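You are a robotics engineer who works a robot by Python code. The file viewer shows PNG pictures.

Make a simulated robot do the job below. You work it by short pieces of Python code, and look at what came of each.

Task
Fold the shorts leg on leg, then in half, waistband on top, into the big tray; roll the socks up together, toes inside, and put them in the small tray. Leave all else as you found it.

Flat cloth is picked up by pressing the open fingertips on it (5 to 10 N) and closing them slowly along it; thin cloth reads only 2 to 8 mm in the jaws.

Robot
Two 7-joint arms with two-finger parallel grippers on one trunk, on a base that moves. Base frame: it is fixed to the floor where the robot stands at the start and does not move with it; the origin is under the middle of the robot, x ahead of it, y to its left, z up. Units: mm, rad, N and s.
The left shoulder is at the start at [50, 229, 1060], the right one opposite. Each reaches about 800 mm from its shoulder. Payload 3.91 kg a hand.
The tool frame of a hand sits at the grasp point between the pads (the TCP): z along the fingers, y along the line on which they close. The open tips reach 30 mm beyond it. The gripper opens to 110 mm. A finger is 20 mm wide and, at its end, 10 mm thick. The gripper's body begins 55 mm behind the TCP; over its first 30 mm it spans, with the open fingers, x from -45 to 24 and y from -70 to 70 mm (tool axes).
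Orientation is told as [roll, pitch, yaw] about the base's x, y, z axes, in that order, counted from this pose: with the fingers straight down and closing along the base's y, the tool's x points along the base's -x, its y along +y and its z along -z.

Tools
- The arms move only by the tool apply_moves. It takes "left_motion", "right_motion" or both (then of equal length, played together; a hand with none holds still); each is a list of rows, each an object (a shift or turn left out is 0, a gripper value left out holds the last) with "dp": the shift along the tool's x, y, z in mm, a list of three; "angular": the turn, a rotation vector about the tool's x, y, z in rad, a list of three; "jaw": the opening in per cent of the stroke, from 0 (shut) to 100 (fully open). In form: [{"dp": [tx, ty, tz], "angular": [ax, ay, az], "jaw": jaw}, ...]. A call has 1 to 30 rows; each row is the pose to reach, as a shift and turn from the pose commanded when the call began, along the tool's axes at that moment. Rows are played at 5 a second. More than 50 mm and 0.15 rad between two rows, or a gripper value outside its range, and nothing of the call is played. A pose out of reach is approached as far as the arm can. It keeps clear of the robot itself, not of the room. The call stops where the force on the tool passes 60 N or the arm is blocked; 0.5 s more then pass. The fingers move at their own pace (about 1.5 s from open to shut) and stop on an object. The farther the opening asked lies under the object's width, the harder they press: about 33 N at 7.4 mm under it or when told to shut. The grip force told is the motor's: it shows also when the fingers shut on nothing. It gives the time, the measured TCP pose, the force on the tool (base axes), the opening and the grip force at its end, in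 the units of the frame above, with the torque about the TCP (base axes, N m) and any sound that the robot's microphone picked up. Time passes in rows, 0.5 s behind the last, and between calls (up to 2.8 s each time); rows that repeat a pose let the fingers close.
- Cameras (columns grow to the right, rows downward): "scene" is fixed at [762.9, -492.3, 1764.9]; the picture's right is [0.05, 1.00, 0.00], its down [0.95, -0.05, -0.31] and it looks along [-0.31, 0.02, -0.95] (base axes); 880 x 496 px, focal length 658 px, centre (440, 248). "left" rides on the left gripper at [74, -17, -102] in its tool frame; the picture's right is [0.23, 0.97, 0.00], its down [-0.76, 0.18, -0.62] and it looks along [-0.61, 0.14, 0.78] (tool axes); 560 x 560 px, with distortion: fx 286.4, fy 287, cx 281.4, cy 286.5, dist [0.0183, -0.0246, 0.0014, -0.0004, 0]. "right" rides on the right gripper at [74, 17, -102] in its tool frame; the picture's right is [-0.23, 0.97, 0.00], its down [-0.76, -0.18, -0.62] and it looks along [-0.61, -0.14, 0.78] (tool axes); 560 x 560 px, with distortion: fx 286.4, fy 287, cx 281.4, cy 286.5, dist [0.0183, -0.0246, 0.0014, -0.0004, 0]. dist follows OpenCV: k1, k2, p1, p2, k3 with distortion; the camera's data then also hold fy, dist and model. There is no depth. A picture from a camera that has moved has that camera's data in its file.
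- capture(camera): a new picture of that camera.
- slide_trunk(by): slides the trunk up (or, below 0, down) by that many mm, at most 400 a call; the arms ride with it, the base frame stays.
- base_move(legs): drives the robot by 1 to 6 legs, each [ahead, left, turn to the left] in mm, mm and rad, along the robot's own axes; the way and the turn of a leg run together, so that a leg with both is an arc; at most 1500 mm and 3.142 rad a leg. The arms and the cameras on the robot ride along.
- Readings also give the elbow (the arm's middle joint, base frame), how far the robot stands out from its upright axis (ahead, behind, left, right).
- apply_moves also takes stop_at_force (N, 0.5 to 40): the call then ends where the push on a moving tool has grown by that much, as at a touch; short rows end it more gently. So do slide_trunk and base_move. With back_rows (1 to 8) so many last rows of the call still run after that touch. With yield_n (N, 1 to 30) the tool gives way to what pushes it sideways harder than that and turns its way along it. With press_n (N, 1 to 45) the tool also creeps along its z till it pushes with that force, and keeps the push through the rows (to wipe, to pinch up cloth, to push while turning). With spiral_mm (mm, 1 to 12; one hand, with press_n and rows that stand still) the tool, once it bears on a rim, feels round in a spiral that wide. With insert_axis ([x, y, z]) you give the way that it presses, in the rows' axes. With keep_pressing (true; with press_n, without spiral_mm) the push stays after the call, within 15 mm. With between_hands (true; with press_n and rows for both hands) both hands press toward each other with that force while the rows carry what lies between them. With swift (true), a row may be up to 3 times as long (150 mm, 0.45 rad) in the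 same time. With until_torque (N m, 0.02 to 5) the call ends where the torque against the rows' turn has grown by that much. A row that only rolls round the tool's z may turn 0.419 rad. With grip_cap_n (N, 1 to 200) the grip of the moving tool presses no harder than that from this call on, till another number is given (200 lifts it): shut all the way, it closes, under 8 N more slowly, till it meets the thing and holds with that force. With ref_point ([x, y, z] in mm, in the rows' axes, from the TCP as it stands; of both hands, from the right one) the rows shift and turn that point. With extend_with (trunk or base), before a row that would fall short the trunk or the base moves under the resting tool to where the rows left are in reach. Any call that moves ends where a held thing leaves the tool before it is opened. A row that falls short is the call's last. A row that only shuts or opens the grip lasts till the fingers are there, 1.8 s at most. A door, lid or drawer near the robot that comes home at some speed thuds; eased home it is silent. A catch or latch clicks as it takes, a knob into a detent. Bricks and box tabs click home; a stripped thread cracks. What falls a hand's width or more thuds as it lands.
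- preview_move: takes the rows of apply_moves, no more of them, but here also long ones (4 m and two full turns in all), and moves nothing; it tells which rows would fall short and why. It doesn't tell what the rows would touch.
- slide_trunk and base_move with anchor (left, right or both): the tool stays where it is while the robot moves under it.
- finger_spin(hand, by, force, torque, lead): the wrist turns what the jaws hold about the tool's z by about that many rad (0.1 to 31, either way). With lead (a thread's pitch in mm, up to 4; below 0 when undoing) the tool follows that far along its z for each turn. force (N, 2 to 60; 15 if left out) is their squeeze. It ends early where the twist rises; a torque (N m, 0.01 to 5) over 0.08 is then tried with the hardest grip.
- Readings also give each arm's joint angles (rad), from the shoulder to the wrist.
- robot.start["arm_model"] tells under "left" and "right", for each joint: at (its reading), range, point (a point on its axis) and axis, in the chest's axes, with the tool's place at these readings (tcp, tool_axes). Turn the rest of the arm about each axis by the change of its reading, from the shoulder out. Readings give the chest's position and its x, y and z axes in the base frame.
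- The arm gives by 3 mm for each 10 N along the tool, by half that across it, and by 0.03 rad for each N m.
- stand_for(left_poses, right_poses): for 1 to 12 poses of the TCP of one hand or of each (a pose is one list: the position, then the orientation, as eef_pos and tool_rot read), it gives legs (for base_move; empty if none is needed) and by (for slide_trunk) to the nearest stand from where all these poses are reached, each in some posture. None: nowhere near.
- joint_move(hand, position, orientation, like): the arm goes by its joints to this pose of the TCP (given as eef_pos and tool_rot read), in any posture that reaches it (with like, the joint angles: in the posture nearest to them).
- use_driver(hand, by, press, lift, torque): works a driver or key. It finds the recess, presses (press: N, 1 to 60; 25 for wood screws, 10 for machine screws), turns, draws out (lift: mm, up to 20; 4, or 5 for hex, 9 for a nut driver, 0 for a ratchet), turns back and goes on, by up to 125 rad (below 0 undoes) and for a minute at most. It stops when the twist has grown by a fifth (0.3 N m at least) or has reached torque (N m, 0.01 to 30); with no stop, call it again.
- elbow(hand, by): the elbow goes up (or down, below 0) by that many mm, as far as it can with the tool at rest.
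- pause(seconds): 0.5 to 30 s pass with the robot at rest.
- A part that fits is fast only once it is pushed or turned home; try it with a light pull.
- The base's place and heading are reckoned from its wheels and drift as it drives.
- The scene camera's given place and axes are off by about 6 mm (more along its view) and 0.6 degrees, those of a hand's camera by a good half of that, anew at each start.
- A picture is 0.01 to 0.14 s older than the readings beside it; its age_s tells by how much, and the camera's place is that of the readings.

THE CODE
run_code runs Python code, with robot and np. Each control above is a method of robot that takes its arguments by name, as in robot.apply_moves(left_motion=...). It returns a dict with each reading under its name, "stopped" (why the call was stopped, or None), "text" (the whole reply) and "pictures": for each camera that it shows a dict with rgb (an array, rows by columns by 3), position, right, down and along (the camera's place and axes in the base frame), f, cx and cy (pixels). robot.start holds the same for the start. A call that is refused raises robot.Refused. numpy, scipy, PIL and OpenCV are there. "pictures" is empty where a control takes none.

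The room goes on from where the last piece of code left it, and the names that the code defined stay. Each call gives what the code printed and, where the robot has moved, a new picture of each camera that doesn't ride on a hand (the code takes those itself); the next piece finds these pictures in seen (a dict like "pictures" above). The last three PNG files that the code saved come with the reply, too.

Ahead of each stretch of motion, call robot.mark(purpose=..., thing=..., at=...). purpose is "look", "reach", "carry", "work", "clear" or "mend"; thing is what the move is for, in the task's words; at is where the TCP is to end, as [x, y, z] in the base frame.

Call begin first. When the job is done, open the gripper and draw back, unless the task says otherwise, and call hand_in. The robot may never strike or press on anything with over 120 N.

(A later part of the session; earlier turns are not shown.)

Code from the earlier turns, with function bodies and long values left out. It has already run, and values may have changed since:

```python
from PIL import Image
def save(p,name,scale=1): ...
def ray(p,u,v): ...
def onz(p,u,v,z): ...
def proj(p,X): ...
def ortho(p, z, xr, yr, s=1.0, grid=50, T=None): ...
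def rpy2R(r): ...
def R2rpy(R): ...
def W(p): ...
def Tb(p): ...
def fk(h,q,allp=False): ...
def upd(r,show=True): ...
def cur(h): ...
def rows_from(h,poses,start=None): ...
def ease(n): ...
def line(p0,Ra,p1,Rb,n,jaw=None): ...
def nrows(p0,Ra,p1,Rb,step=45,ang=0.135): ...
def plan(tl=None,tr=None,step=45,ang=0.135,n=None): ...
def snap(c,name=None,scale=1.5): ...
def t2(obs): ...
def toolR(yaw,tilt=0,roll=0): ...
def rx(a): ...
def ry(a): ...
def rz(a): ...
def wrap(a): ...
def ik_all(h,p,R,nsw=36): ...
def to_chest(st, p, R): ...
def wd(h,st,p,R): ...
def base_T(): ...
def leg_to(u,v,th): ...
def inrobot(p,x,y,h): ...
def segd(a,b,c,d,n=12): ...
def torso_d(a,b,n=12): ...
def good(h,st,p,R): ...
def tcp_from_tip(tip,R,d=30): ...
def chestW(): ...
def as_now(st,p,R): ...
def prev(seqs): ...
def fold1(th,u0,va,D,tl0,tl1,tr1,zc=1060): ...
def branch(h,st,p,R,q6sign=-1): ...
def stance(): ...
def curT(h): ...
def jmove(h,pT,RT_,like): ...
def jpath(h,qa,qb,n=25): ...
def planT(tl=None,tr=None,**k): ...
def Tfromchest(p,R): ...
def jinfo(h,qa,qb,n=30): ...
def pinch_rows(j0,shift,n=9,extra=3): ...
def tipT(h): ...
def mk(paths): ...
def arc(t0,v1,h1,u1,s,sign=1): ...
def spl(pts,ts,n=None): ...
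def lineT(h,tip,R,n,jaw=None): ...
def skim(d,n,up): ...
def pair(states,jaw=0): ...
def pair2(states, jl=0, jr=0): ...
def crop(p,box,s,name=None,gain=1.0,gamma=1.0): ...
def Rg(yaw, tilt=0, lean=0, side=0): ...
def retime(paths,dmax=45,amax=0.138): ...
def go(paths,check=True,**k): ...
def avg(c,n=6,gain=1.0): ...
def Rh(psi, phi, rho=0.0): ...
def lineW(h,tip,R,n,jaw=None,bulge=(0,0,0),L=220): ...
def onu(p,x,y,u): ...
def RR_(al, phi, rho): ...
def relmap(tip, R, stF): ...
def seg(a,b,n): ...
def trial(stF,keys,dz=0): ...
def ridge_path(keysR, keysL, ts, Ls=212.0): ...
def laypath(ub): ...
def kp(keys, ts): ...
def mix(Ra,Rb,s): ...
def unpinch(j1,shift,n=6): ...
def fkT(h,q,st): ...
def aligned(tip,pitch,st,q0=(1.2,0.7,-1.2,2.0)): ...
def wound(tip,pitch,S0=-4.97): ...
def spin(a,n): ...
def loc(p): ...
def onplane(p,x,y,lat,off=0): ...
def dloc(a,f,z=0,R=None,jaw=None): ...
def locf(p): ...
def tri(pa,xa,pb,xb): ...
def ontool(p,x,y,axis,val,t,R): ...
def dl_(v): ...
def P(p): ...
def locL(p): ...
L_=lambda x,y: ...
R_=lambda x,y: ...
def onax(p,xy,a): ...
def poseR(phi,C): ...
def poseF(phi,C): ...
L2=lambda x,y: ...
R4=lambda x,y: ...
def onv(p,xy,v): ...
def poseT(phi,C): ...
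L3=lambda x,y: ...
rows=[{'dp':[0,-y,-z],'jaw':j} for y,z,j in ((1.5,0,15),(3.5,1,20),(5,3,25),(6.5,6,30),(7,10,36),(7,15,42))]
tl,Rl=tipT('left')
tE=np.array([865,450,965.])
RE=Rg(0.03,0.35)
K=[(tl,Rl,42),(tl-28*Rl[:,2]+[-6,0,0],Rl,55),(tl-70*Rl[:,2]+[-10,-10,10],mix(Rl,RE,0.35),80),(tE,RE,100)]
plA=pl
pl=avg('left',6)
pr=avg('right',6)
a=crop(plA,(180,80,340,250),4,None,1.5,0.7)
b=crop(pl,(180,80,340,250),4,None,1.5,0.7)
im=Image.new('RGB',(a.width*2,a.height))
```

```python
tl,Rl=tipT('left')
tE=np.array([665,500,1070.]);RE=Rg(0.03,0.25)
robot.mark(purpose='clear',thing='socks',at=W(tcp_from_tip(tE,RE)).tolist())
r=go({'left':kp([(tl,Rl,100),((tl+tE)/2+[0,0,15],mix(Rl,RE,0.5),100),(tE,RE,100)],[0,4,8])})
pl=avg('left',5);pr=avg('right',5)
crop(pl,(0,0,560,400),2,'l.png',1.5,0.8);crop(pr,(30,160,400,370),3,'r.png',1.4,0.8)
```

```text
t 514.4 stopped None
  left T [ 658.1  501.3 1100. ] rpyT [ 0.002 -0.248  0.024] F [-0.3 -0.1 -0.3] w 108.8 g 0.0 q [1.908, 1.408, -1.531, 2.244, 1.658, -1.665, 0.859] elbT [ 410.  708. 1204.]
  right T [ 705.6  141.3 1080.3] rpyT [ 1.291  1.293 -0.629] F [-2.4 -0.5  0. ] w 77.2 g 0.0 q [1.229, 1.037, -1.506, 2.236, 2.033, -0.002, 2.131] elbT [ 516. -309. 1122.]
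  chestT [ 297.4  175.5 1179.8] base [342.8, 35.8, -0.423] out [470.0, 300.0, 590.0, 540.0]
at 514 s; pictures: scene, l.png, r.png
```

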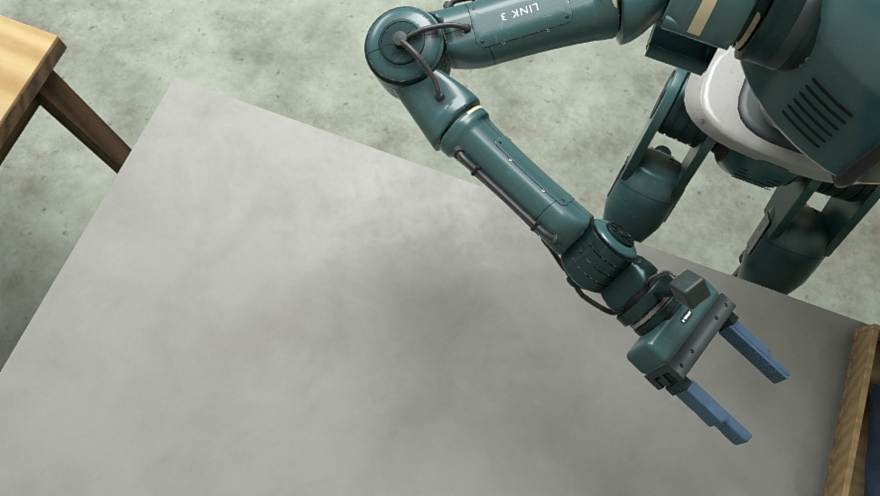

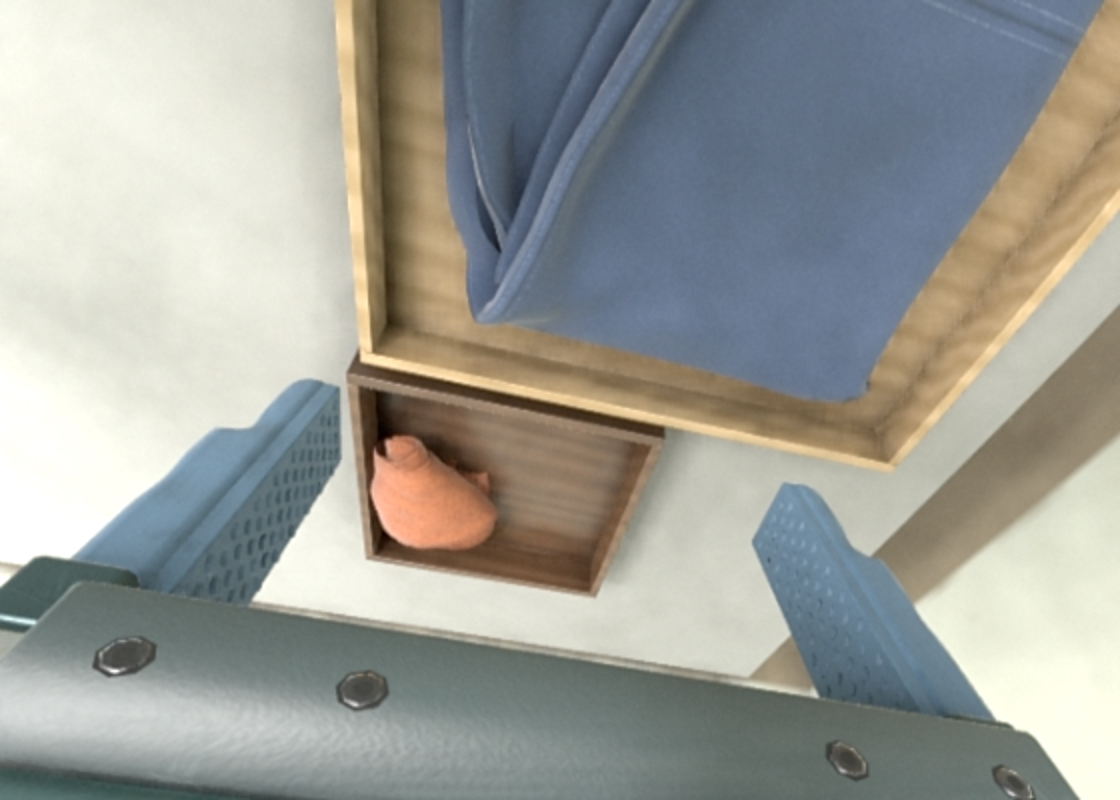

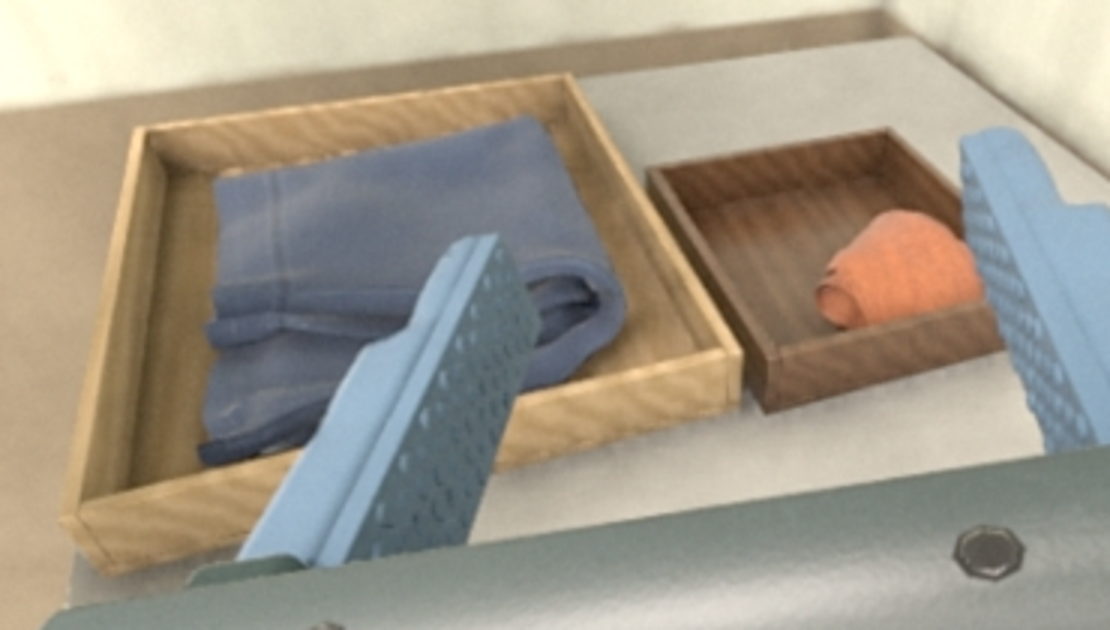

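Request:
hand_in()

```text
Handed in.
```

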